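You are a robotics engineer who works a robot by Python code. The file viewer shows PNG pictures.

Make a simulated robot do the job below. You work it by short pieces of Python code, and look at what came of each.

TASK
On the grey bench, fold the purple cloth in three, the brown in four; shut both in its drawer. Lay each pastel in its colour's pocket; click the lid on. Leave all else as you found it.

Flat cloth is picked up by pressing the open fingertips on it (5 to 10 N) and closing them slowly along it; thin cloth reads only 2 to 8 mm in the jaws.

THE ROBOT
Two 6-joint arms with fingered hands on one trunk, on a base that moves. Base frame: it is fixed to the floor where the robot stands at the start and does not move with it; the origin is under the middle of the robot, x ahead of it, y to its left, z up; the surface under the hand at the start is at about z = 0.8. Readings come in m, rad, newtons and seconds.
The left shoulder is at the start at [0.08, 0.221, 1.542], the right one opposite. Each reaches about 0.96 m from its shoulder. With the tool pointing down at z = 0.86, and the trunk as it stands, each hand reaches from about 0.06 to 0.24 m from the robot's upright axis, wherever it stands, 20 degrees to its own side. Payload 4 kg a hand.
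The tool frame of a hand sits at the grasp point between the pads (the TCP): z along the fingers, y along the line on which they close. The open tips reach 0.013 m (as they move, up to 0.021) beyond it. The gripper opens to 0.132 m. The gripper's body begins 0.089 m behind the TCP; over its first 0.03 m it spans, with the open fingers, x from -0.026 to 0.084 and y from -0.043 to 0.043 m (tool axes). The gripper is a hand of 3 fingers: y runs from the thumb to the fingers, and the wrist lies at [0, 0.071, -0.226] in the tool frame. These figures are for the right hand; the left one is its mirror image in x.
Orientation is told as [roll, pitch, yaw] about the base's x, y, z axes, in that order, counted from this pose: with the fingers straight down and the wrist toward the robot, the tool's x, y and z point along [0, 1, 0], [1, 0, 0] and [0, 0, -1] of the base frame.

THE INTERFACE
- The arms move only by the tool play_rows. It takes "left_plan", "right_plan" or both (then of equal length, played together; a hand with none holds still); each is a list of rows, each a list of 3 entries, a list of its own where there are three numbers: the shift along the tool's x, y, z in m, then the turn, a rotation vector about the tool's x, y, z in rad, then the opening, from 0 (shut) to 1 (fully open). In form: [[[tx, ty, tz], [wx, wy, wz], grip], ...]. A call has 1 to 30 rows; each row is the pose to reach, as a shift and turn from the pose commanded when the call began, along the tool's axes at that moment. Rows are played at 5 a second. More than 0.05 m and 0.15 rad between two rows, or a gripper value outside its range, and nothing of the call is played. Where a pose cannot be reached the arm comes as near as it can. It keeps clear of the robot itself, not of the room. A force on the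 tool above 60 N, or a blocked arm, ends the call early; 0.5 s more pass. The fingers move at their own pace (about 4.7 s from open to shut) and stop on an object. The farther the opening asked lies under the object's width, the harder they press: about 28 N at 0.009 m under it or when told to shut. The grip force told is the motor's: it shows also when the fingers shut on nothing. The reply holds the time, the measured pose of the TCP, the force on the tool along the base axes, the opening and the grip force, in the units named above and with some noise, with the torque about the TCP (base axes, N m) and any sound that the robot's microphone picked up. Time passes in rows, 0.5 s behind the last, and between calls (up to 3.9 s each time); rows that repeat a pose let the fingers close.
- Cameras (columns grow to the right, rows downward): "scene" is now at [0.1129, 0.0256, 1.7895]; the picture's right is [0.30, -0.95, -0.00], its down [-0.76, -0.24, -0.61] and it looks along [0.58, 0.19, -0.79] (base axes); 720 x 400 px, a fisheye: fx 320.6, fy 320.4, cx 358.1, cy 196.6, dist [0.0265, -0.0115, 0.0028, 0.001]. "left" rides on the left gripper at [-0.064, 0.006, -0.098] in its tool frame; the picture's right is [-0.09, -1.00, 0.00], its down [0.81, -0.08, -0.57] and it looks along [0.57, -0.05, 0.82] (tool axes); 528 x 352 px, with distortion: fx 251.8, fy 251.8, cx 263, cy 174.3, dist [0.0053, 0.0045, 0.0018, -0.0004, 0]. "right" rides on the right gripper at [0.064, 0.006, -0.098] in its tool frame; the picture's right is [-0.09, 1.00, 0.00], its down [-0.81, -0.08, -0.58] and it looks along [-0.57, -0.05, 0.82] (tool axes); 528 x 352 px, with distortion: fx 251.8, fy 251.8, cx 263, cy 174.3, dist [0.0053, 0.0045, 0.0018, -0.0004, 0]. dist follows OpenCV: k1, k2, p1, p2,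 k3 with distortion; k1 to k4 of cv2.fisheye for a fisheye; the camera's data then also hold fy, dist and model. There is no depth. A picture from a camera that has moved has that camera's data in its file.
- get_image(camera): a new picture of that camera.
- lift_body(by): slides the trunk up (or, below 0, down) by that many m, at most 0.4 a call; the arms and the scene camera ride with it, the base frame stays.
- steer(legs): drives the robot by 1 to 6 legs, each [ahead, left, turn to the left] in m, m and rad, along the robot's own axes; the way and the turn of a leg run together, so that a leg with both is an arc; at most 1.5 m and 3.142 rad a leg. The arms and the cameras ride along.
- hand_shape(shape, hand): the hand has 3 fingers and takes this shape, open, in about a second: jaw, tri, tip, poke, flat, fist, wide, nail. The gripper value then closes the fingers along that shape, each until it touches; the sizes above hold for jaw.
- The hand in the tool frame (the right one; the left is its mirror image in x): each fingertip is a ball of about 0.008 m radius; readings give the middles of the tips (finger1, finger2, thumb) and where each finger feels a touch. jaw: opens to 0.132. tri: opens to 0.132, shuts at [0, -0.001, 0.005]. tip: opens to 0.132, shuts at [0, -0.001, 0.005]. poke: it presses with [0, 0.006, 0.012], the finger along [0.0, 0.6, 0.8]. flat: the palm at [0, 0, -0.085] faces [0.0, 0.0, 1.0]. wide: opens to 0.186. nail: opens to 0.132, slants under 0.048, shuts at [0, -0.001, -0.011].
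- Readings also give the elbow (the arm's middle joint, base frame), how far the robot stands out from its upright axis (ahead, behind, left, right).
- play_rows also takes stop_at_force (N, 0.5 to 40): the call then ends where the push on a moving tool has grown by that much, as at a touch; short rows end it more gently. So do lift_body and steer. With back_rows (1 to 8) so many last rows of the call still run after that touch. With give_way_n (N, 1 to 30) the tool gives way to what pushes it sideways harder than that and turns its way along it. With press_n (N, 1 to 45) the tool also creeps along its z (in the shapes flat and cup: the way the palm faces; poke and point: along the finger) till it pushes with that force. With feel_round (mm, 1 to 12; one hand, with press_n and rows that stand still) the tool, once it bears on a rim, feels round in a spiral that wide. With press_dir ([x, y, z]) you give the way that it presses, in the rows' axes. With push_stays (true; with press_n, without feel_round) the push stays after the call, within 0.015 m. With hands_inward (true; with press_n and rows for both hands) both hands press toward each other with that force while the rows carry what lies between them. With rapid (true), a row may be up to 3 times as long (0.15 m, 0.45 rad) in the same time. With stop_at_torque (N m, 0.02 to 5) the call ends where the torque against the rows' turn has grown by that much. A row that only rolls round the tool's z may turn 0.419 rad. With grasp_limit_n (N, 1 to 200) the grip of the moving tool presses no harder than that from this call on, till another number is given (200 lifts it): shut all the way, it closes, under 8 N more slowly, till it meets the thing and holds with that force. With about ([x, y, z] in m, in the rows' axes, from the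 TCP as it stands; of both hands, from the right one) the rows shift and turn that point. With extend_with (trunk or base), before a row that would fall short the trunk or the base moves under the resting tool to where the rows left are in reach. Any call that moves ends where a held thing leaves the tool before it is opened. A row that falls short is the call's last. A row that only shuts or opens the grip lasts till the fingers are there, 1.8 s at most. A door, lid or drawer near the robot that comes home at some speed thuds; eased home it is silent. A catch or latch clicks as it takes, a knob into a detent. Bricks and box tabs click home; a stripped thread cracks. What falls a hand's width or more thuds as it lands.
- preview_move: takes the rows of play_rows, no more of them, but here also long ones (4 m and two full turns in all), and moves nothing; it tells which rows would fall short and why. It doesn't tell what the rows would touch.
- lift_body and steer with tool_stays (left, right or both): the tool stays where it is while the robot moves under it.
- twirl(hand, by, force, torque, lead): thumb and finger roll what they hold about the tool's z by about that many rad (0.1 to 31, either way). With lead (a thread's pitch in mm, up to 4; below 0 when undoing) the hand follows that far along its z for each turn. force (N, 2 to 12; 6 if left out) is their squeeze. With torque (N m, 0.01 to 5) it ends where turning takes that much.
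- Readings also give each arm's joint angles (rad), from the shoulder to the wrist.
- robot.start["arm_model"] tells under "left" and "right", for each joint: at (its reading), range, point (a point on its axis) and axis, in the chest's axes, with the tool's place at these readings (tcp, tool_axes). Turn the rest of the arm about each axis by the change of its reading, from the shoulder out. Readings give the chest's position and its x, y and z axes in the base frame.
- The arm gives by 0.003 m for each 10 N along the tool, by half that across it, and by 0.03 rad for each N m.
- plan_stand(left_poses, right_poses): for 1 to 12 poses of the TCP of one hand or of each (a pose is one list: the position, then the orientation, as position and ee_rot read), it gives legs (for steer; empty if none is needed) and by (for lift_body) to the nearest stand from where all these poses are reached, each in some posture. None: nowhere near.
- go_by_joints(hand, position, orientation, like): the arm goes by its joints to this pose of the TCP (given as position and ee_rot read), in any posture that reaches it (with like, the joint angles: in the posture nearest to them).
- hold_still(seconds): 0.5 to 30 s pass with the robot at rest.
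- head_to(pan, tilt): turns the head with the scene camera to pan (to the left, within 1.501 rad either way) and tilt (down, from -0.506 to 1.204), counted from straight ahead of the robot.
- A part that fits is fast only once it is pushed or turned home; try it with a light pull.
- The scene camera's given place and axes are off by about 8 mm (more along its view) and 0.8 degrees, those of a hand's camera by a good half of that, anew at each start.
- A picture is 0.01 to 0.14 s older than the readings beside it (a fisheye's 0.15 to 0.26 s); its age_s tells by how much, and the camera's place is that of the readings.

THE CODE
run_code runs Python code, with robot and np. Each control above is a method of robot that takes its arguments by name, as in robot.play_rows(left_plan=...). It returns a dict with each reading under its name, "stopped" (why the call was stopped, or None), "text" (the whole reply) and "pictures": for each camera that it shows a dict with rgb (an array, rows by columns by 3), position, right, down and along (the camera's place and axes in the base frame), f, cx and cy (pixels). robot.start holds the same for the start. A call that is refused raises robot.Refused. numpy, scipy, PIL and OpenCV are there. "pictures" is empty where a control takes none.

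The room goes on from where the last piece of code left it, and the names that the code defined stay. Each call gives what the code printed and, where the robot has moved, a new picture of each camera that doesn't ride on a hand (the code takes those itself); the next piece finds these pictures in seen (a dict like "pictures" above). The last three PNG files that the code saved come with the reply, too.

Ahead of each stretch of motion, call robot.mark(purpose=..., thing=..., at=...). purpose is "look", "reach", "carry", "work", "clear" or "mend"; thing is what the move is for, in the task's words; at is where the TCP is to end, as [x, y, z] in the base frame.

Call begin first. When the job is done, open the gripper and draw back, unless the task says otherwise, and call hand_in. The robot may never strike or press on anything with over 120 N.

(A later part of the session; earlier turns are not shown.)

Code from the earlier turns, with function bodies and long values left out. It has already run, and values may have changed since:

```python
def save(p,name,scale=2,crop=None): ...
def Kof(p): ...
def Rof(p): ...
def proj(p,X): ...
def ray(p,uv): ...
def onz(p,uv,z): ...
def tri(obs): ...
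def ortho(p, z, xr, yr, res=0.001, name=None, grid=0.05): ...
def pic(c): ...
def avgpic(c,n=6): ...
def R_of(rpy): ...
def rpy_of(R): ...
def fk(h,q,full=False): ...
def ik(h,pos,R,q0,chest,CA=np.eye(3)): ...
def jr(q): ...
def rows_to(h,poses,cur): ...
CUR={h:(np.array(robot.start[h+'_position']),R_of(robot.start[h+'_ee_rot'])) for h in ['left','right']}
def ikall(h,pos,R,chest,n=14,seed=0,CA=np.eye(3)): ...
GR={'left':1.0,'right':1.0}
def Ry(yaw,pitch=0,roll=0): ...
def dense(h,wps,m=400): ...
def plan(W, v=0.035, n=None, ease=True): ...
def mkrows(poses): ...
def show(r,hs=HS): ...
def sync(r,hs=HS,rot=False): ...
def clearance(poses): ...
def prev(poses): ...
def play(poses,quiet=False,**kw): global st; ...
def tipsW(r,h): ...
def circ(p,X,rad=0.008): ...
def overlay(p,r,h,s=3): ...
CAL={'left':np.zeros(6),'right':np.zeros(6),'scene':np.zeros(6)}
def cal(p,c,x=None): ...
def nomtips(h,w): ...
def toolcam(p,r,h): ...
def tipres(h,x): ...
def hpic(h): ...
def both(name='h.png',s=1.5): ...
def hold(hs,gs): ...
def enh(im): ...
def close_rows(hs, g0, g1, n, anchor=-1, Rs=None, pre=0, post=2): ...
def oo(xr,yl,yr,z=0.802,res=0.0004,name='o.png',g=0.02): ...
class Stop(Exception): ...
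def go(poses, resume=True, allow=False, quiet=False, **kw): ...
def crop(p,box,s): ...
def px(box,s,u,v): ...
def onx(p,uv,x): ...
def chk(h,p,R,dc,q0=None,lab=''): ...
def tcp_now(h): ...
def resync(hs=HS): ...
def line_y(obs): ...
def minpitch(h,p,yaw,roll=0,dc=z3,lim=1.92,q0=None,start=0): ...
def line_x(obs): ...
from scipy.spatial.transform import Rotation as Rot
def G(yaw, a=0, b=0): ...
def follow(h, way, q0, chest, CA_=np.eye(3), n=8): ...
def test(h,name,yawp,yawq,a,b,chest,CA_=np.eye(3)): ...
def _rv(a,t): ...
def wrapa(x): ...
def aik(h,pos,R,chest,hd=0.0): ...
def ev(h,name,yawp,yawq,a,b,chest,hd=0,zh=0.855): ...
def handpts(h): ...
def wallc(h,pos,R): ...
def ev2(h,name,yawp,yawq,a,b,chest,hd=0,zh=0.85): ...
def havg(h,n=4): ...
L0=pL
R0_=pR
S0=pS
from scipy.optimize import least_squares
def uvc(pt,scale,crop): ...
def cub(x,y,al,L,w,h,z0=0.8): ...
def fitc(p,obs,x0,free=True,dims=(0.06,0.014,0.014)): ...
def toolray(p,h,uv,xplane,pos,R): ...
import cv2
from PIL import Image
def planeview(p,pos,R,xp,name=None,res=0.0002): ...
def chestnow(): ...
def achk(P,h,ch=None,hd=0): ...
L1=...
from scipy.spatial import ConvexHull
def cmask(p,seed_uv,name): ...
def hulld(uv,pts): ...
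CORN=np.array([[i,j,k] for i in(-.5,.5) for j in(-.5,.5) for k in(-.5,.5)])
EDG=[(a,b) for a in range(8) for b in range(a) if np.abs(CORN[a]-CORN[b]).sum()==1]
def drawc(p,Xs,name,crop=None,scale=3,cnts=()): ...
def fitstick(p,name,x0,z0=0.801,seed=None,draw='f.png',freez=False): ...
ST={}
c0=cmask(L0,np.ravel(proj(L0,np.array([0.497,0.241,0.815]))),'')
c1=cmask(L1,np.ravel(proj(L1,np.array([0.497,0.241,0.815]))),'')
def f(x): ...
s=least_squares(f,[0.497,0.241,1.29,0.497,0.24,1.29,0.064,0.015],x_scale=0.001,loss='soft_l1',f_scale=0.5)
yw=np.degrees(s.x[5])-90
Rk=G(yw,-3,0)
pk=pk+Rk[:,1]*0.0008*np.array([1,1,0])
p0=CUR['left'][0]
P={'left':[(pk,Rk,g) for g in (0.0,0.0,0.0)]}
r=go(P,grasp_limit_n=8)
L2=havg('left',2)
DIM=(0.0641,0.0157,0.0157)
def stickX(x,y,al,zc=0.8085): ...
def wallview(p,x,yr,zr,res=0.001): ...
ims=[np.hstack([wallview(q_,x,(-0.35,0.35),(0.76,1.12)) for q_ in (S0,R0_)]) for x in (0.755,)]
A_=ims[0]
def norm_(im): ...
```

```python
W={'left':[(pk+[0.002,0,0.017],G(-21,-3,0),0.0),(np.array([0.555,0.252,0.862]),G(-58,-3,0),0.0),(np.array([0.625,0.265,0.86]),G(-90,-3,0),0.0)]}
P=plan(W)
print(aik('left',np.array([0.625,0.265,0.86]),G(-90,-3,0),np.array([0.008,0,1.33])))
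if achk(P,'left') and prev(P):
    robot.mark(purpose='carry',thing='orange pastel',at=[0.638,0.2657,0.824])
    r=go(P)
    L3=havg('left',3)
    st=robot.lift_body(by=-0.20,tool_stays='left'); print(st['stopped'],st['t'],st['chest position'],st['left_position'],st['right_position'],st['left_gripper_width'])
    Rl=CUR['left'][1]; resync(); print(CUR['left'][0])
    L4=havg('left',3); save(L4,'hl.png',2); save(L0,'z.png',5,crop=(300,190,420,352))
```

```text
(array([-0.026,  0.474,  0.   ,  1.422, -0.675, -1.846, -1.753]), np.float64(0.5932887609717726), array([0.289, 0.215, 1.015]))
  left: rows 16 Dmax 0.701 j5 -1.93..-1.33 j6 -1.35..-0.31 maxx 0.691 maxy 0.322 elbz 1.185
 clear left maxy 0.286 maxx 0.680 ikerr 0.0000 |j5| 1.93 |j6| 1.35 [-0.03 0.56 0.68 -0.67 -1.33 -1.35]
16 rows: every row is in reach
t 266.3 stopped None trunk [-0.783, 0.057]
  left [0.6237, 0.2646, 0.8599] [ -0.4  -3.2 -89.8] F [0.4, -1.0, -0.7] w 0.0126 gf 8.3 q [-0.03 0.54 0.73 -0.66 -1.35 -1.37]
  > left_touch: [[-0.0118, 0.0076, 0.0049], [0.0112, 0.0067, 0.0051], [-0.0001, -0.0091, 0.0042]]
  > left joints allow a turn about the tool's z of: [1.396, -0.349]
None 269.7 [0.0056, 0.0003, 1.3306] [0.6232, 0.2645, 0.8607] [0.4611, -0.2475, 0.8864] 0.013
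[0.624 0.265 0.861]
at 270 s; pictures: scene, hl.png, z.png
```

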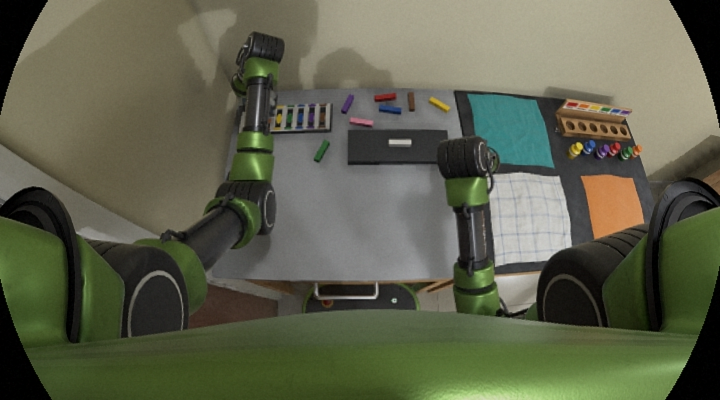

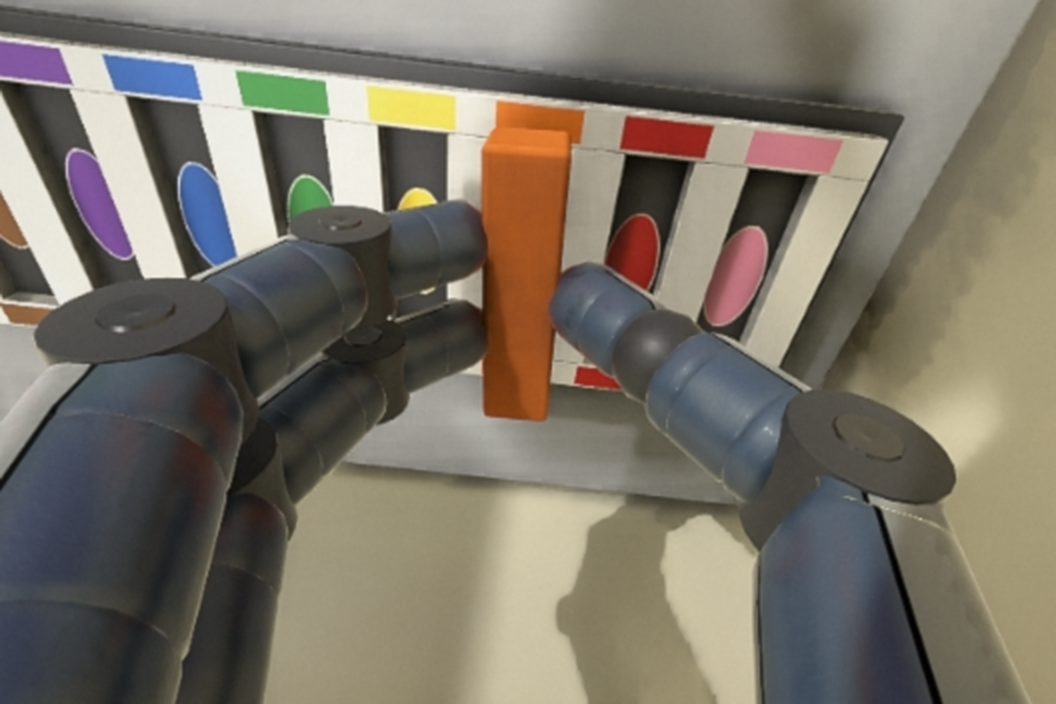

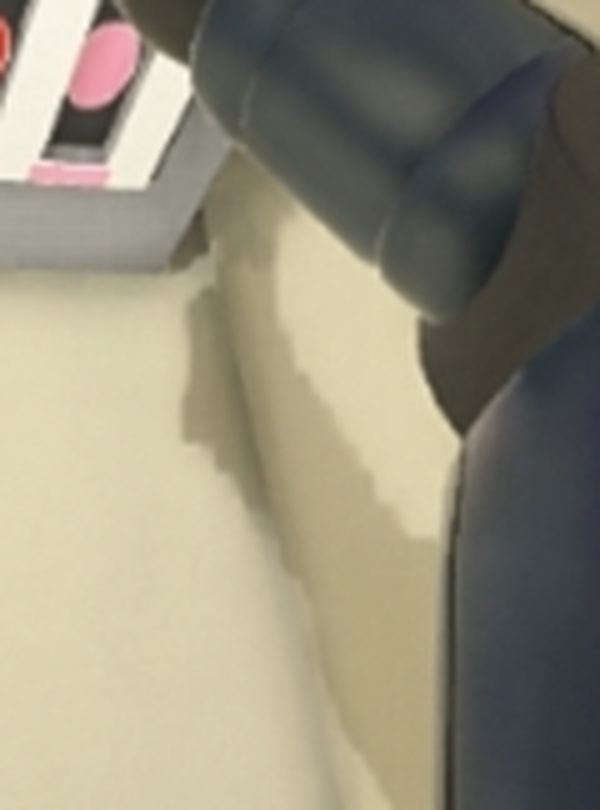

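```python
NAMES=['brown','purple','blue','green','yellow','orange','red','pink']
def blob(p,X):
    cnt=cmask(p,np.ravel(proj(p,np.array(X))),'')
    return cnt
def polyc(P_):
    x,y=P_[:,0],P_[:,1]; x1,y1=np.roll(x,-1),np.roll(y,-1); cr=x*y1-x1*y; A=cr.sum()/2
    return np.array([((x+x1)*cr).sum(),((y+y1)*cr).sum()])/(6*A),abs(A)
def tabm(p,X,z):
    cnt=blob(p,X); w=np.array([onz(p,q,z)[0,:2] for q in cnt]); c_,A=polyc(w)
    rc=cv2.minAreaRect((w*1e4).astype(np.float32))
    return c_,np.sort(np.array(rc[1])/1e4)
for z in (0.812,0.815):
    print('z',z)
    for nm,p_,ks in [('L0',L0,(4,5,6)),('L3',L3,(2,3,4,6,7)),('L4',L4,(2,3,4,6,7))]:
        out=[]
        for k in ks:
            c_,d_=tabm(p_,(0.5995,0.1044+0.0323*k,0.812),z); out.append(f'{k}:({c_[0]:.4f},{c_[1]:.4f})')
        print(nm,' '.join(out),np.round(d_,4))
    print('far',[np.round(tabm(L0,(0.678,0.1044+0.0323*k,0.812),z)[0],4).tolist() for k in (2,3,4,5,6)])
ortho(L4,0.813,(0.57,0.70),(0.09,0.385),0.0002,'o.png',0.01);
# wall corner
for uv in [(232,350),(290,570),(335,790)]:
    d=np.ravel(ray(L0,uvc(uv,5,(300,190)))); o=np.array(L0['position']); print([np.round(o+d*(x-o[0])/d[0],3) for x in (0.746,0.755)])
```

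```text
z 0.812
L0 4:(0.6004,0.2331) 5:(0.6000,0.2655) 6:(0.6000,0.2980) [0.009 0.021]
L3 2:(0.5971,0.1678) 3:(0.5973,0.2005) 4:(0.5976,0.2334) 6:(0.5980,0.2988) 7:(0.5982,0.3317) [0.008 0.023]
L4 2:(0.5971,0.1678) 3:(0.5973,0.2004) 4:(0.5976,0.2332) 6:(0.5980,0.2987) 7:(0.5982,0.3316) [0.008 0.023]
far [[0.6765, 0.1683], [0.6767, 0.2001], [0.677, 0.2329], [0.6775, 0.2645], [0.6779, 0.2974]]
z 0.815
L0 4:(0.5972,0.2332) 5:(0.5968,0.2651) 6:(0.5968,0.2971) [0.009 0.021]
L3 2:(0.5966,0.1700) 3:(0.5968,0.2020) 4:(0.5970,0.2341) 6:(0.5974,0.2981) 7:(0.5976,0.3303) [0.008 0.022]
L4 2:(0.5966,0.1699) 3:(0.5968,0.2018) 4:(0.5970,0.2339) 6:(0.5974,0.2980) 7:(0.5976,0.3302) [0.008 0.022]
far [[0.6722, 0.1694], [0.6724, 0.2007], [0.6727, 0.233], [0.6731, 0.2642], [0.6735, 0.2965]]
[array([0.746, 0.393, 0.825]), array([0.755, 0.397, 0.82 ])]
[array([0.746, 0.395, 0.887]), array([0.755, 0.399, 0.884])]
[array([0.746, 0.393, 0.935]), array([0.755, 0.397, 0.934])]
at 270 s; pictures: o.png
```

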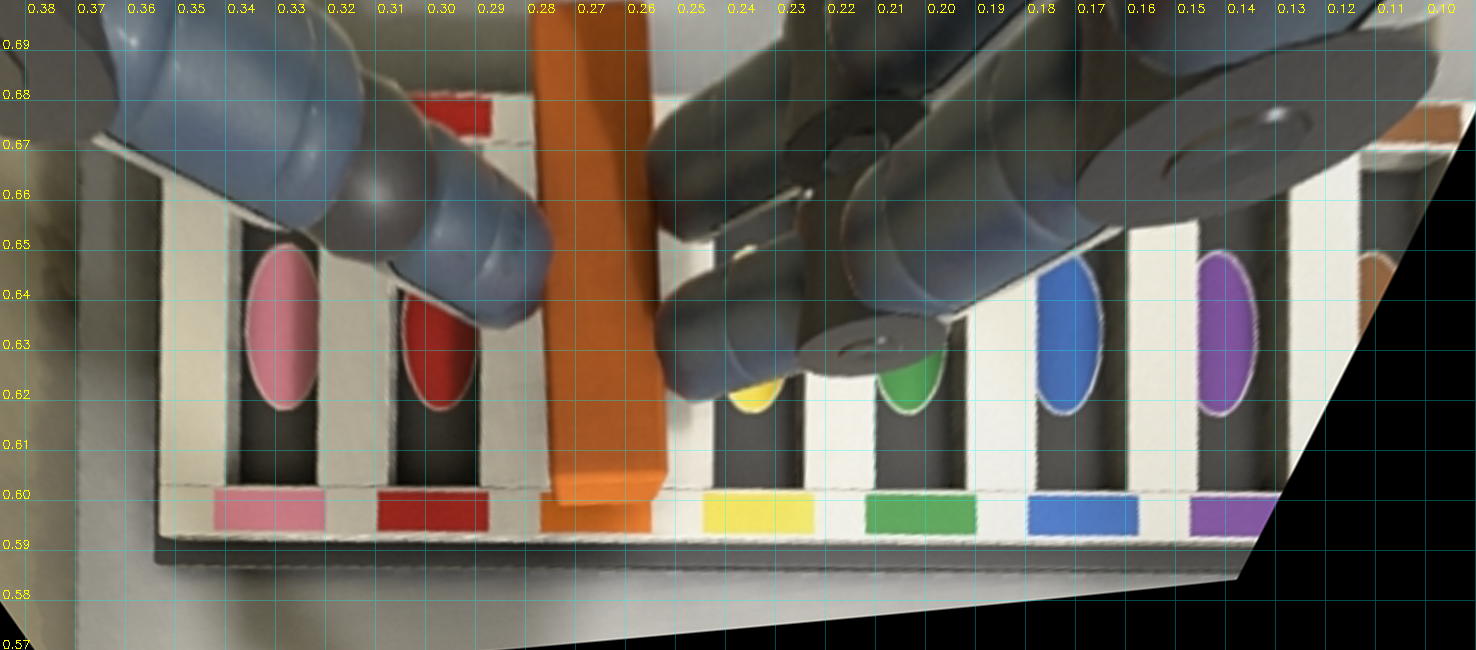

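```python
def camT(p): return np.stack([p['right'],p['down'],p['along']],1).astype(float),np.array(p['position'],float)
HELD={}
def set_held(h,p,s3):
    C,o=camT(p); HELD[h]=(C.T@_rv([0,0,1],np.radians(s3[2])),C.T@(np.array([s3[0],s3[1],0.801+DIM[2]/2])-o))
def held_world(h,p):
    C,o=camT(p); Rs,t=HELD[h]; return C@Rs,o+C@t
def refit_held(h,p,draw='f.png'):
    # small 6-dof correction with priors
    Rw,cw=held_world(h,p); cnt=cmask(p,np.ravel(proj(p,cw+Rw[:,2]*0.0075)),'')
    def X_(x): return (CORN*DIM)@(Rot.from_rotvec(x[3:]).as_matrix()@Rw).T+cw+x[:3]
    def f(x): return np.r_[hulld(np.array(proj(p,X_(x))),cnt)+0.12,x[:3]/[0.002,0.002,0.0003],x[3:]/[0.02,0.02,0.05]]
    s=least_squares(f,np.zeros(6),x_scale=[0.001]*3+[0.02]*3,loss='soft_l1',f_scale=0.6)
    print('  held corr mm',np.round(s.x[:3]*1e3,1),'deg',np.round(np.degrees(s.x[3:]),1),'medres %.2f'%np.median(np.abs(s.fun)))
    return Rot.from_rotvec(s.x[3:]).as_matrix()@Rw,cw+s.x[:3]
ZT=0.8142; PITCH=0.03225
BOX=dict(x=0.6363,y=0.2657-5*PITCH,th=np.radians(-0.35))
def pocket(k,B=None):
    B=B or BOX; return np.array([B['x'],B['y'],ZT])+_rv([0,0,1],B['th'])@np.array([0,k*PITCH,0])
BOX['x']-=pocket(5)[0]-0.6363
def rectX(c_,th,lx,ly): return np.array([[-lx/2,-ly/2,0],[lx/2,-ly/2,0],[lx/2,ly/2,0],[-lx/2,ly/2,0]])@_rv([0,0,1],th).T+c_
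def tabpos(k,side=-1): return pocket(k)+_rv([0,0,1],BOX['th'])@np.array([side*0.0388,0,0])
def traymeas(p,verbose=True):
    D=[]
    for side in (-1,1):
        for k in range(8):
            X=tabpos(k,side); uv=np.ravel(proj(p,X))
            if not(8<uv[0]<520 and 6<uv[1]<345): continue
            try: c_,d_=tabm(p,X,ZT)
            except Exception: continue
            if abs(d_[1]-0.0222)<0.0016 and abs(d_[0]-0.008)<0.0016 and np.linalg.norm(c_-X[:2])<0.004: D.append((k,side,*(c_-X[:2])))
    if verbose: print('  tabs mm',[(int(k),int(s_),round(dx*1e3,1),round(dy*1e3,1)) for k,s_,dx,dy in D])
    return np.array(D)
def drawtray(p,extra=(),name='f.png',scale=2,crop=None):
    return drawc(p,[rectX(pocket(k),BOX['th'],0.068,0.0185) for k in range(8)]+list(extra),name,scale=scale,crop=crop)
s3=fitstick(L2,'orange',(0.4964,0.2399,74),draw=None); set_held('left',L2,s3)
Rw,cw=refit_held('left',L4); traymeas(L4)
print(cw, Rot.from_matrix(Rw).as_euler('xyz',degrees=True), pocket(5))
def place_pose(h,p,k,Rw,cw,zb,off=(0,0),level=True,lean=0.0):
    # hand pose which brings the held stick's middle over pocket k with its bottom at zb
    pos,R=CUR[h]
    u=Rw[:,0]; al=np.arctan2(u[1],u[0]); dal=(BOX['th']-al+np.pi/2)%np.pi-np.pi/2
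    dR=_rv([1,0,0],np.radians(lean))@_rv([0,0,1],dal)
    tgt=pocket(k)+[off[0],off[1],0]; tgt[2]=zb+DIM[2]/2
    return pos,R,dR,tgt
def place_target(h,p,k,Rw,cw,zb,off=(0,0),lean=0.0):
    pos,R,dR,tgt=place_pose(h,p,k,Rw,cw,zb,off,lean=lean)
    mp=tcp_now(h); mp=mp[0] if isinstance(mp,tuple) else mp
    return pos+(tgt-cw)-(dR-np.eye(3))@(cw-mp), dR@R
print(tcp_now('left'))
tp,tR=place_target('left',L4,5,Rw,cw,ZT+0.004); print(tp,Rot.from_matrix(tR@Ry(0,0,0).T).as_euler('xyz',degrees=True))
drawtray(L4,[(CORN*DIM)@Rw.T+cw]);
```

```text
orange: x 0.4948 y 0.2405 ang 76.3  medres 0.31 n 353
  held corr mm [-4.6  0.1  1.8] deg [ 2.8 -3.7 -0.3] medres 0.79
  tabs mm [(2, -1, np.float64(-0.2), np.float64(0.2)), (3, -1, np.float64(-0.2), np.float64(0.0)), (4, -1, np.float64(-0.1), np.float64(0.1)), (6, -1, np.float64(-0.2), np.float64(0.0)), (7, -1, np.float64(-0.1), np.float64(0.2))]
[0.62  0.266 0.853] [ 2.413 -3.775  2.287] [0.636 0.266 0.814]
(array([0.624, 0.265, 0.861]), array([[ 1.   ,  0.004, -0.001],
       [ 0.004, -0.999, -0.054],
       [-0.001,  0.054, -0.999]]))
[0.64  0.264 0.834] [ -0.083  -3.083 -92.403]
at 270 s; pictures: f.png
```

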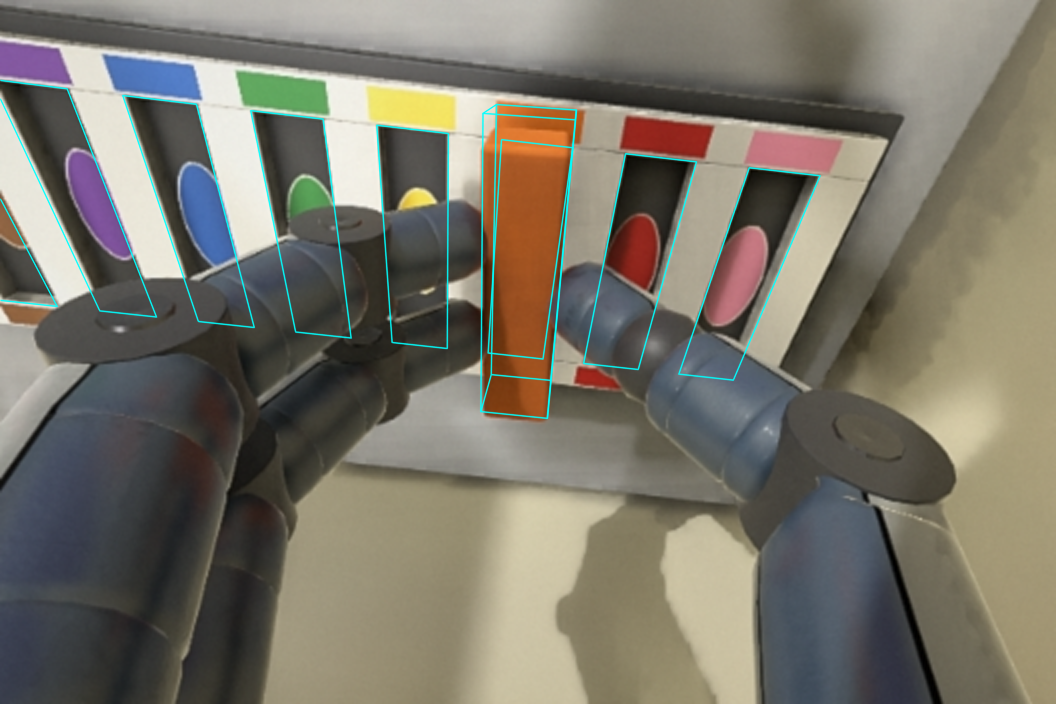

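```python
def refit_held(h,p,tol=2.5):
    Rw,cw=held_world(h,p); cnt=cmask(p,np.ravel(proj(p,cw+Rw[:,2]*0.0075)),'')
    def X_(x): return (CORN*DIM)@(Rot.from_rotvec(x[3:]).as_matrix()@Rw).T+cw+x[:3]
    d0=hulld(np.array(proj(p,X_(np.zeros(6)))),cnt); keep=np.abs(d0)<tol; cnt=cnt[keep]
    def f(x): return np.r_[hulld(np.array(proj(p,X_(x))),cnt)+0.12,x[:3]/[0.0005,0.0005,0.00005],x[3:]/[0.003,0.003,0.02]]
    s=least_squares(f,np.zeros(6),x_scale=[0.001]*3+[0.02]*3,loss='soft_l1',f_scale=0.6)
    print('  held corr mm',np.round(s.x[:3]*1e3,1),'deg',np.round(np.degrees(s.x[3:]),1),'medres %.2f inl %.2f'%(np.median(np.abs(s.fun)),keep.mean()))
    return Rot.from_rotvec(s.x[3:]).as_matrix()@Rw,cw+s.x[:3]
refit_held('left',L4)
Rw,cw=held_world('left',L4); print(np.round(cw,4).tolist(),Rot.from_matrix(Rw).as_euler('xyz',degrees=True))
tp,tR=place_target('left',L4,5,Rw,cw,ZT+0.003); print(np.round(tp,4).tolist())
P=plan({'left':[(tp+[0,0,0.008],tR,0.0),(tp,tR,0.0)]},v=0.012)
print(len(P['left']))
r=go(P)
L5=havg('left',3)
refit_held('left',L5); Rw,cw=held_world('left',L5); D_=traymeas(L5)
print('stick-pocket mm',np.round((cw-pocket(5))*1e3,1),Rot.from_matrix(Rw).as_euler('xyz',degrees=True))
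drawtray(L5,[(CORN*DIM)@Rw.T+cw],crop=(160,30,380,240),scale=4); save(L5,'hl.png',4,crop=(160,30,380,240))
```

```text
held corr mm [-0.1 -0.  -0.3] deg [ 0.1  0.1 -0.1] medres 0.27 inl 0.77
[0.6251, 0.2663, 0.8515] [-0.176  0.074  2.694]
[0.6352, 0.2647, 0.8345]
4
t 271.0 stopped None trunk [-0.583, 0.257]
  left [0.6347, 0.2636, 0.8334] [ -0.1  -3.1 -93. ] F [1.1, 0.1, 0.0] w 0.0133 gf 7.8 q [-0.03 0.48 1.34 -0.66 -1.76 -1.74]
  > left_touch: [[-0.0111, 0.008, 0.0034], [0.0105, 0.0074, 0.0054], [0.0001, -0.0089, 0.004]]
  > left joints allow a turn about the tool's z of: [1.222, -0.349]
  held corr mm [-1.   0.3  0.8] deg [-0.   0.  -0.3] medres 0.55 inl 0.81
  tabs mm [(2, -1, np.float64(0.0), np.float64(1.6)), (3, -1, np.float64(-0.1), np.float64(0.0)), (4, -1, np.float64(-0.0), np.float64(0.1)), (5, -1, np.float64(-0.1), np.float64(0.1)), (6, -1, np.float64(-0.1), np.float64(0.2)), (7, -1, np.float64(-0.0), np.float64(0.4))]
stick-pocket mm [ 0.3 -0.2  9.9] [-0.145 -0.08  -0.512]
at 271 s; pictures: scene, f.png, hl.png
```

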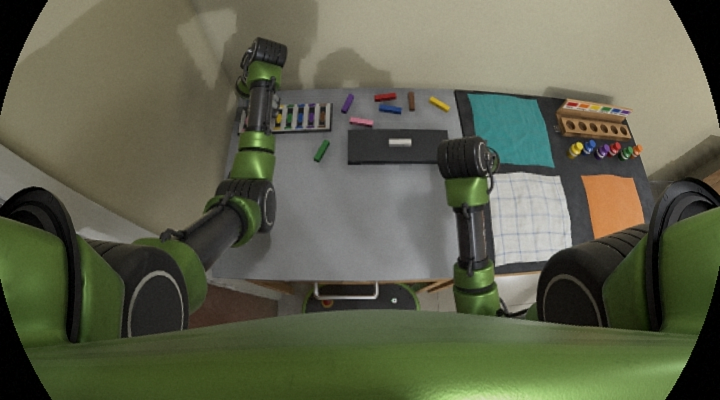

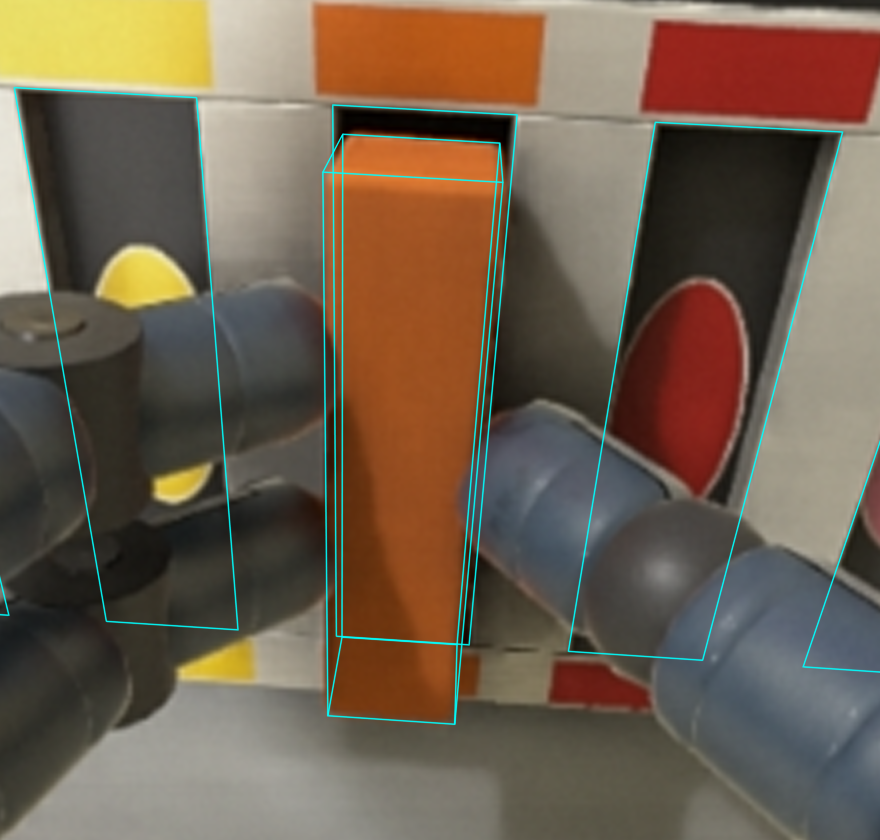

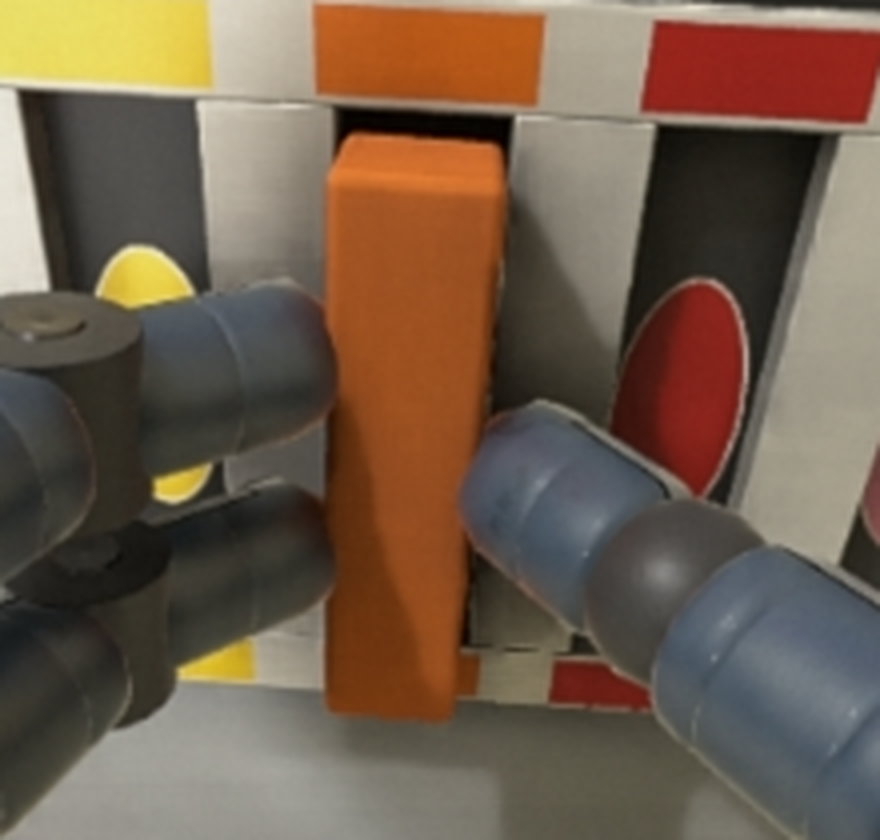

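```python
p0,R0k=CUR['left']
P={'left':[(p0+[-0.0003,0.0002,-d],R0k,0.0) for d in (0.002,0.004,0.0058)]}
r=go(P,allow=True,resume=False,stop_at_force=3)
print(r['left_fingertips'])
p1=CUR['left'][0]
robot.mark(purpose='clear',thing='orange pastel',at=(p1+[0,0,0.025]).tolist())
P={'left':[(p1,R0k,0.155),(p1,R0k,0.155)]}
r=go(P,allow=True,resume=False)
L6=havg('left',2); save(L6,'hl.png',4,crop=(160,30,380,240))
```

```text
t 272.4 stopped stopped in row 3 (left hand): the force on the tool changed by as much as was asked; the commanded pose now lies on the row's line, as far along as the tool got trunk [-0.583, 0.257]
  left [0.6346, 0.2637, 0.8293] [ -0.1  -3.1 -93. ] F [0.9, -0.5, 0.2] w 0.0133 gf 8.8 q [-0.03 0.48 1.33 -0.66 -1.75 -1.74]
  > left_touch: [[-0.0121, 0.0086, 0.0036], [0.0102, 0.0075, 0.005], [-0.0003, -0.0096, 0.0036]]
  > left joints allow a turn about the tool's z of: [1.222, -0.524]
  > stopped in row 3 (left hand): the force on the tool changed by as much as was asked; the commanded pose now lies on the row's line, as far along as the tool got
[[-0.0111, 0.0143, 0.0043], [0.0118, 0.013, 0.0058], [-0.0004, -0.015, 0.0037]]
t 273.2 stopped None trunk [-0.583, 0.257]
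  left [0.6346, 0.2637, 0.8296] [ -0.1  -3.1 -92.9] F [1.1, -0.7, 0.6] w 0.0194 gf 0.0 q [-0.03 0.48 1.33 -0.66 -1.75 -1.74]
  > left_touch: [-, -, [0.0013, -0.0201, 0.0133]]
  > left joints allow a turn about the tool's z of: [1.222, -0.524]
at 273 s; pictures: scene, hl.png
```

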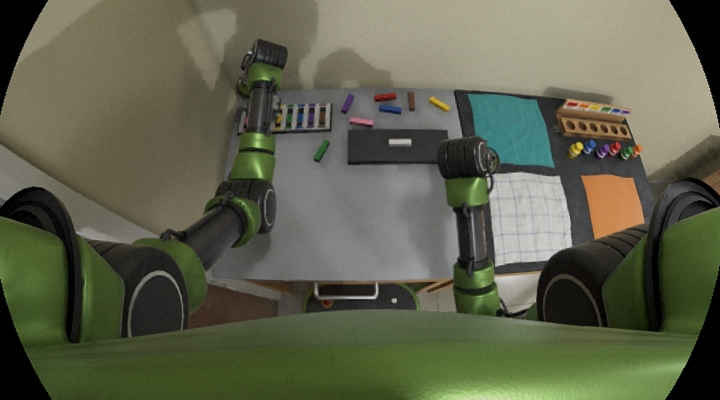

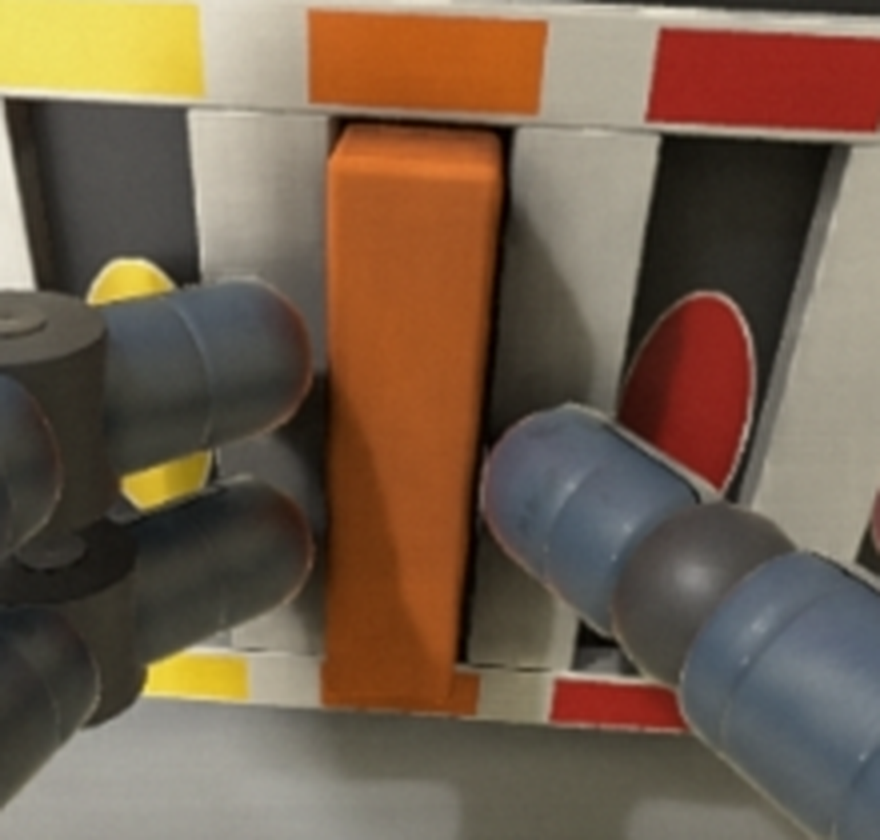

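```python
def hoverpose(s3,sgn=-1,a=-2,b=0,z=0.838):
    yw=s3[2]+sgn*90
    return np.array([s3[0],s3[1],z]),G(yw,a,b)
s_=fitstick(L6,'orange',(0.6363,0.2657,0),z0=0.8085,draw=None)
hp,hR=hoverpose(ST['green'])
W={'left':[(p1+[0,0,0.02],R0k,0.16),(np.array([0.585,0.19,0.862]),G(-103,-2,-3),0.21),(hp+[0,0,0.012],hR,0.24),(hp,hR,0.24)]}
P=plan(W,v=0.03)
if achk(P,'left') and prev(P):
    robot.mark(purpose='reach',thing='green pastel',at=[0.521,0.103,0.818])
    r=go(P)
    L7=havg('left',3); sg=fitstick(L7,'green',ST['green'])
```

```text
orange: x 0.6357 y 0.2661 ang -0.6  medres 2.22 n 380
  left: rows 10 Dmax 0.611 j5 -1.88..-1.76 j6 -1.86..-1.74 maxx 0.698 maxy 0.321 elbz 0.973
 clear left maxy 0.287 maxx 0.687 ikerr 0.0000 |j5| 1.88 |j6| 1.86 [-0.40 0.22 1.74 -0.69 -1.84 -1.85]
10 rows: every row is in reach
t 275.8 stopped None trunk [-0.583, 0.257]
  left [0.5211, 0.1029, 0.8384] [  -0.1   -1.9 -115.5] F [0.7, -0.9, 0.3] w 0.0313 gf 0.1 q [-0.41 0.21 1.75 -0.70 -1.85 -1.85]
  > left joints allow a turn about the tool's z of: [1.222, -0.175]
green: x 0.5231 y 0.1030 ang -25.7  medres 0.44 n 311
at 276 s; pictures: scene, f.png
```

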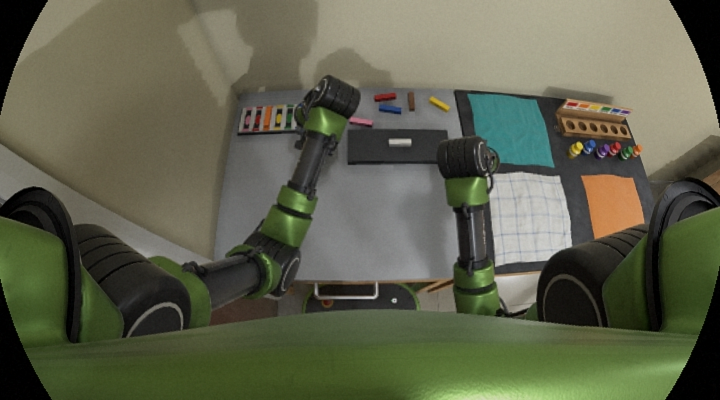

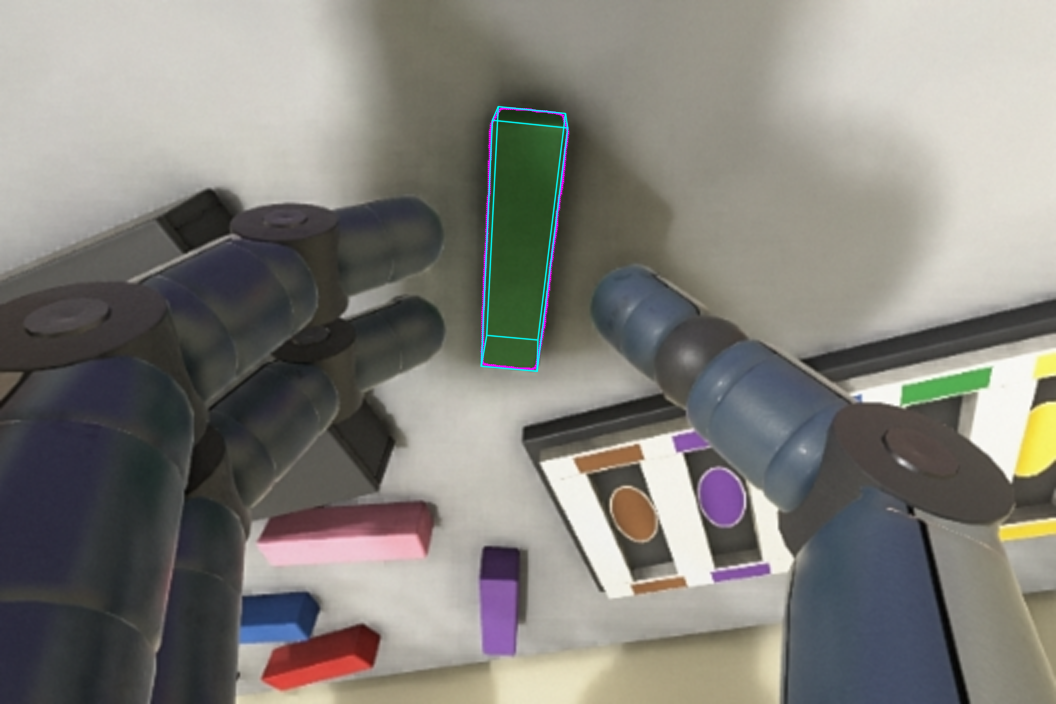

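```python
def yaw_of(R): return np.degrees(np.arctan2(R[1,1],R[0,1]))
def near_yaw(al,ref): return al+90+180*np.round((ref-al-90)/180)
def pick(h,name,s3,a=-2,b=0,z=0.8183,gs=(0.22,0.2,0.185),along=0.0):
    p0,Rc=CUR[h]; yw=near_yaw(s3[2],yaw_of(Rc)); Rk=G(yw,a,b)
    tipmid=Rk@np.array([0,-0.0007,0.0047])
    u=np.array([np.cos(np.radians(s3[2])),np.sin(np.radians(s3[2])),0])
    pk=np.array([s3[0]-tipmid[0],s3[1]-tipmid[1],z])+along*u
    robot.mark(purpose='reach',thing=f'{name} pastel',at=pk.tolist())
    rows=[(p0+(pk-p0)*np.array([min(1,t*2),min(1,t*2),t]),Rk,g) for t,g in zip((0.35,0.78,1),gs)]+[(pk,Rk,gs[-1])]+[(pk,Rk,0.0)]*2
    r=go({h:rows},grasp_limit_n=8)
    p_=havg(h,3); s=fitstick(p_,name,s3); set_held(h,p_,s)
    return p_,s
def model_target(h,k,zb,yawref,lean=0.0):
    # from the held pose and the present picture: where the hand must be; turn chosen so that the hand's yaw ends near yawref
    p_=hpic(h); Rw,cw=held_world(h,p_); mp,mR=tcp_now(h); pos,R=CUR[h]
    al=np.degrees(np.arctan2(Rw[1,0],Rw[0,0])); y0=yaw_of(R)
    d=np.degrees(BOX['th'])-al; d+=180*np.round(((yawref-y0+180)%360-180-d)/180)
    dR=_rv([1,0,0],np.radians(lean))@_rv([0,0,1],np.radians(d))
    tgt=pocket(k); tgt[2]=zb+DIM[2]/2
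    return tgt-dR@(cw-mp)+(pos-mp)*[0,0,0], dR@R, d
def slerpR(R0,R1,t): return R0@Rot.from_rotvec(Rot.from_matrix(R0.T@R1).as_rotvec()*t).as_matrix()
def carry(h,name,k,yawref,zm=0.862,lean=0.0,dry=False,mid=None,zb=0.0045):
    tp,tR,d=model_target(h,k,ZT+zb,yawref,lean); p0,R0=CUR[h]
    m=(p0+tp)/2 if mid is None else np.array([*mid,0]); m[2]=zm
    hv=(tp-p0)*[1,1,0]; hv/=np.linalg.norm(hv)
    W={h:[(p0+[0,0,0.024]+hv*0.003,slerpR(R0,tR,0.02),0.0),(m,slerpR(R0,tR,0.55),0.0),(tp+[0,0,0.014]-hv*0.002,tR,0.0),(tp,tR,0.0)]}
    P=plan(W,v=0.03)
    ok=achk(P,h) and prev(P)
    if dry or not ok: return P
    robot.mark(purpose='carry',thing=f'{name} pastel',at=(tp-[0,0,0.006]).tolist())
    go(P); return check(h,k)
def check(h,k):
    p_=havg(h,3); refit_held(h,p_); Rw,cw=held_world(h,p_); D_=traymeas(p_)
    print('  stick-pocket mm',np.round((cw-pocket(k))*1e3,1),Rot.from_matrix(Rw).as_euler('xyz',degrees=True).round(1))
    uv=np.ravel(proj(p_,cw)); crop=(int(uv[0])-110,max(0,int(uv[1])-115),int(uv[0])+110,max(0,int(uv[1])-115)+210)
    a_=drawc(p_,[rectX(pocket(k),BOX['th'],0.068,0.0185),(CORN*DIM)@Rw.T+cw],None,crop=crop,scale=3); b_=drawc(p_,[],None,crop=crop,scale=3)
    Image.fromarray(np.hstack([a_,b_])).save('f.png')
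    return p_,Rw,cw,D_
for n_ in ('purple','pink'): print(fitstick(L7,n_,ST[n_],draw=None))
for uv,z in [((212,188),0.801),((395,440),0.801),((160,220),0.82),((378,490),0.82),((378,490),0.825)]: print(uv,onz(L7,(uv[0]/2,uv[1]/2),z))
L8,sg2=pick('left','green',sg)
if 0.010<st['left_gripper_width']<0.017:
    out=carry('left','green',3,-90)
```

```text
purple: x 0.6813 y 0.0326 ang -22.3  medres 0.20 n 134
[  0.681   0.033 -22.313]
pink: x 0.6125 y -0.0043 ang 76.7  medres 1.43 n 189
[ 0.612 -0.004 76.68 ]
(212, 188) [[0.483 0.033 0.801]]
(395, 440) [[0.58  0.033 0.801]]
(160, 220) [[0.484 0.031 0.82 ]]
(378, 490) [[0.583 0.03  0.82 ]]
(378, 490) [[0.578 0.035 0.825]]
t 278.1 stopped None trunk [-0.583, 0.257]
  left [0.5227, 0.1026, 0.8184] [  -0.1   -1.9 -115.5] F [0.8, -0.8, 0.0] w 0.0151 gf 7.3 q [-0.41 0.20 1.70 -0.69 -1.81 -1.81]
  > left_mean force: [0.84, -0.86, 0.21]
  > left_touch: [[-0.0113, 0.0076, 0.005], [0.0118, 0.0088, 0.004], [0.0005, -0.0086, 0.0035]]
  > right_mean force: [1.11, -2.97, 1.1]
  > left joints allow a turn about the tool's z of: [1.222, -0.349]
green: x 0.5240 y 0.1041 ang -26.6  medres 0.50 n 363
  left: rows 9 Dmax 0.623 j5 -1.91..-1.82 j6 -1.85..-1.59 maxx 0.703 maxy 0.257 elbz 0.973
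 clear left maxy 0.253 maxx 0.692 ikerr 0.0000 |j5| 1.91 |j6| 1.85 [-0.15 0.52 1.27 -0.68 -1.84 -1.59]
9 rows: every row is in reach
t 280.4 stopped None trunk [-0.583, 0.257]
  left [0.6364, 0.2005, 0.8367] [  0.   -1.9 -89.4] F [1.5, -0.5, -0.4] w 0.0144 gf 7.7 q [-0.15 0.51 1.29 -0.69 -1.85 -1.59]
  > left_touch: [[-0.0112, 0.0083, 0.0054], [0.0123, 0.0081, 0.0039], [0.0, -0.008, 0.0036]]
  > left joints allow a turn about the tool's z of: [1.396, -0.175]
  held corr mm [-0.4 -0.   0.3] deg [ 0.  -0.   0.4] medres 0.44 inl 0.84
  tabs mm [(1, -1, np.float64(0.4), np.float64(0.6)), (2, -1, np.float64(0.4), np.float64(0.6)), (3, -1, np.float64(0.4), np.float64(0.7)), (4, -1, np.float64(0.4), np.float64(0.8)), (5, -1, np.float64(0.5), np.float64(0.8)), (7, 1, np.float64(1.4), np.float64(2.1))]
  stick-pocket mm [ 1.2  0.7 12.9] [-0.1 -0.1 -0.5]
at 280 s; pictures: scene, f.png
```

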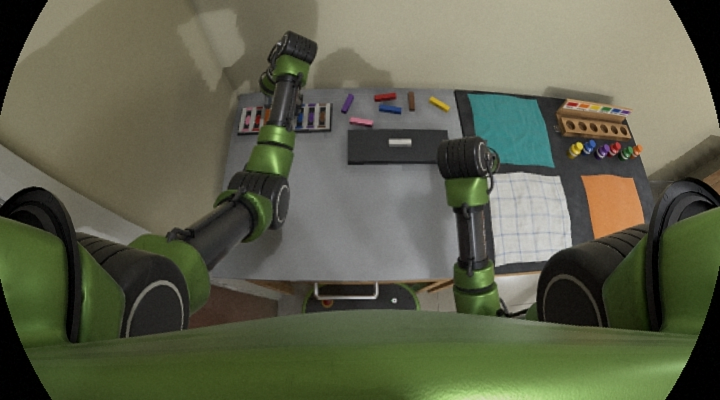

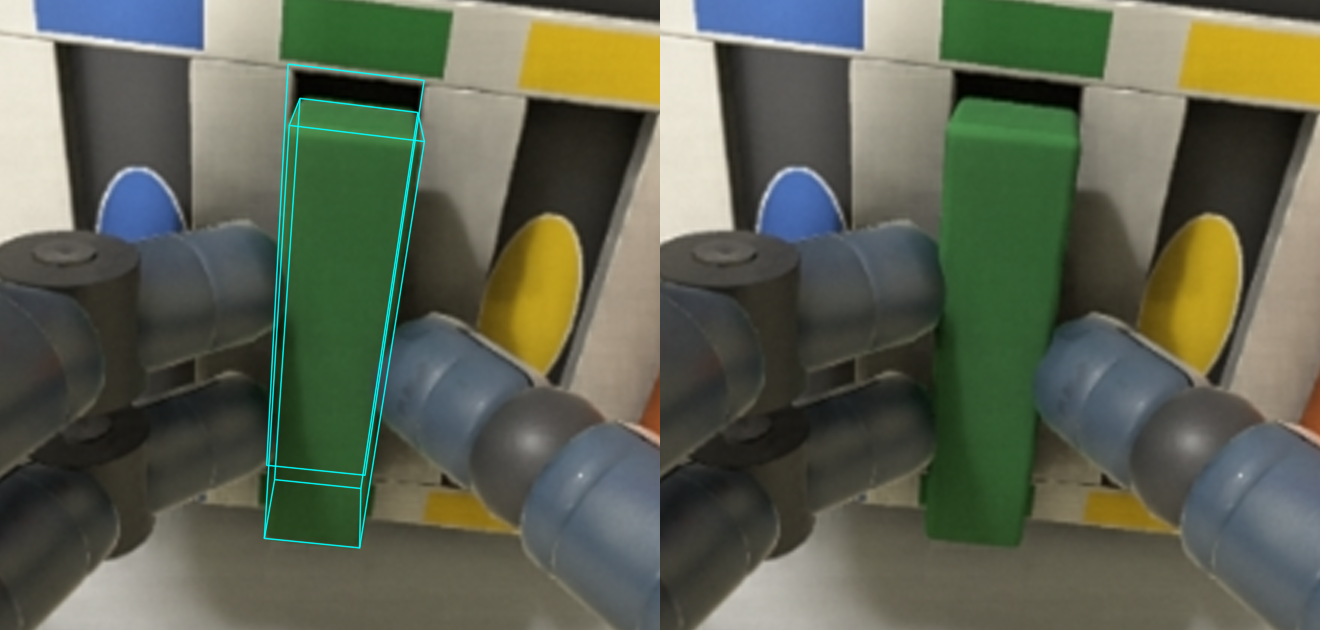

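```python
def drop(h,name,k,out,dz_extra=0.0,g=0.155,zrel=0.8297,off=(0,0)):
    p_,Rw,cw,D_=out; p0,R0=CUR[h]; mp,_=tcp_now(h)
    near=D_[(D_[:,1]==-1)&(np.abs(D_[:,0]-k)<=1)] if len(D_) else D_
    if len(near)==0: near=D_
    tb=np.median(near[:,2:],0) if len(near) else np.zeros(2)
    e=(pocket(k)[:2]+tb+np.array(off))-cw[:2]
    dz=zrel+dz_extra-mp[2]
    al=np.arctan2(Rw[1,0],Rw[0,0]); dal=(BOX['th']-al+np.pi/2)%np.pi-np.pi/2
    R1=_rv([0,0,1],dal)@R0 if abs(dal)>np.radians(0.5) else R0
    print('  corr mm',np.round(e*1e3,1),'dz',round(dz*1e3,1),'dal',round(np.degrees(dal),1))
    rows=[(p0+[e[0],e[1],dz*t],R1,0.0) for t in (0.25,0.65,1.0)]
    r=go({h:rows},allow=True,resume=False,stop_at_force=4)
    p1=CUR[h][0]
    robot.mark(purpose='clear',thing=f'{name} pastel',at=(p1+[0,0,0.025]).tolist())
    r=go({h:[(p1,R1,g)]},allow=True,resume=False)
    q=havg(h,2); uv=np.ravel(proj(q,pocket(k))); crop=(int(uv[0])-130,max(0,int(uv[1])-115),int(uv[0])+130,max(0,int(uv[1])-115)+220)
    drawc(q,[stickX(*pocket(k)[:2],BOX['th'],0.8085+0.0075)],'d.png',crop=crop,scale=4)
    return q
def goto_hover(h,name,yawref,a=-2,b=0,z=0.838,zm=0.862,g=0.24,dry=False,mid=None,midR=None):
    s3=ST[name]; yw=near_yaw(s3[2],yawref); hR=G(yw,a,b); hp=np.array([s3[0],s3[1],z]); p0,R0=CUR[h]
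    m=(p0+hp)/2 if mid is None else np.array([*mid,0]); m[2]=zm
    hv=(hp-p0)*[1,1,0]; hv/=np.linalg.norm(hv); g0=GR[h]
    W={h:[(p0+[0,0,0.02]+hv*0.001,R0,g0),(m,slerpR(R0,hR,0.55) if midR is None else midR,(g0+g)/2),(hp+[0,0,0.012]-hv*0.002,hR,g),(hp,hR,g)]}
    P=plan(W,v=0.03); ok=achk(P,h) and prev(P)
    if dry or not ok: return P
    robot.mark(purpose='reach',thing=f'{name} pastel',at=[s3[0],s3[1],0.818])
    go(P); p_=havg(h,3); s=fitstick(p_,name,s3); return p_,s
L9=drop('left','green',3,out)
```

```text
corr mm [-0.8 -0. ] dz -7.1 dal 0.2
t 281.4 stopped None trunk [-0.583, 0.257]
  left [0.6357, 0.2, 0.8293] [  0.1  -1.9 -89.5] F [0.7, -0.3, -0.3] w 0.0144 gf 7.3 q [-0.15 0.51 1.28 -0.68 -1.84 -1.58]
  > left_touch: [[-0.0113, 0.0083, 0.0051], [0.012, 0.0082, 0.0033], [-0.0004, -0.0076, 0.0041]]
  > left joints allow a turn about the tool's z of: [1.396, -0.349]
t 282.6 stopped None trunk [-0.583, 0.257]
  left [0.6355, 0.2, 0.8293] [  0.1  -1.9 -89.5] F [0.5, -0.4, -0.1] w 0.0202 gf 0.0 q [-0.15 0.51 1.28 -0.68 -1.84 -1.58]
  > left_mean force: [0.65, -0.28, -0.18]
  > right_mean force: [1.12, -2.93, 1.12]
  > left joints allow a turn about the tool's z of: [1.396, -0.349]
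at 283 s; pictures: scene, d.png
```

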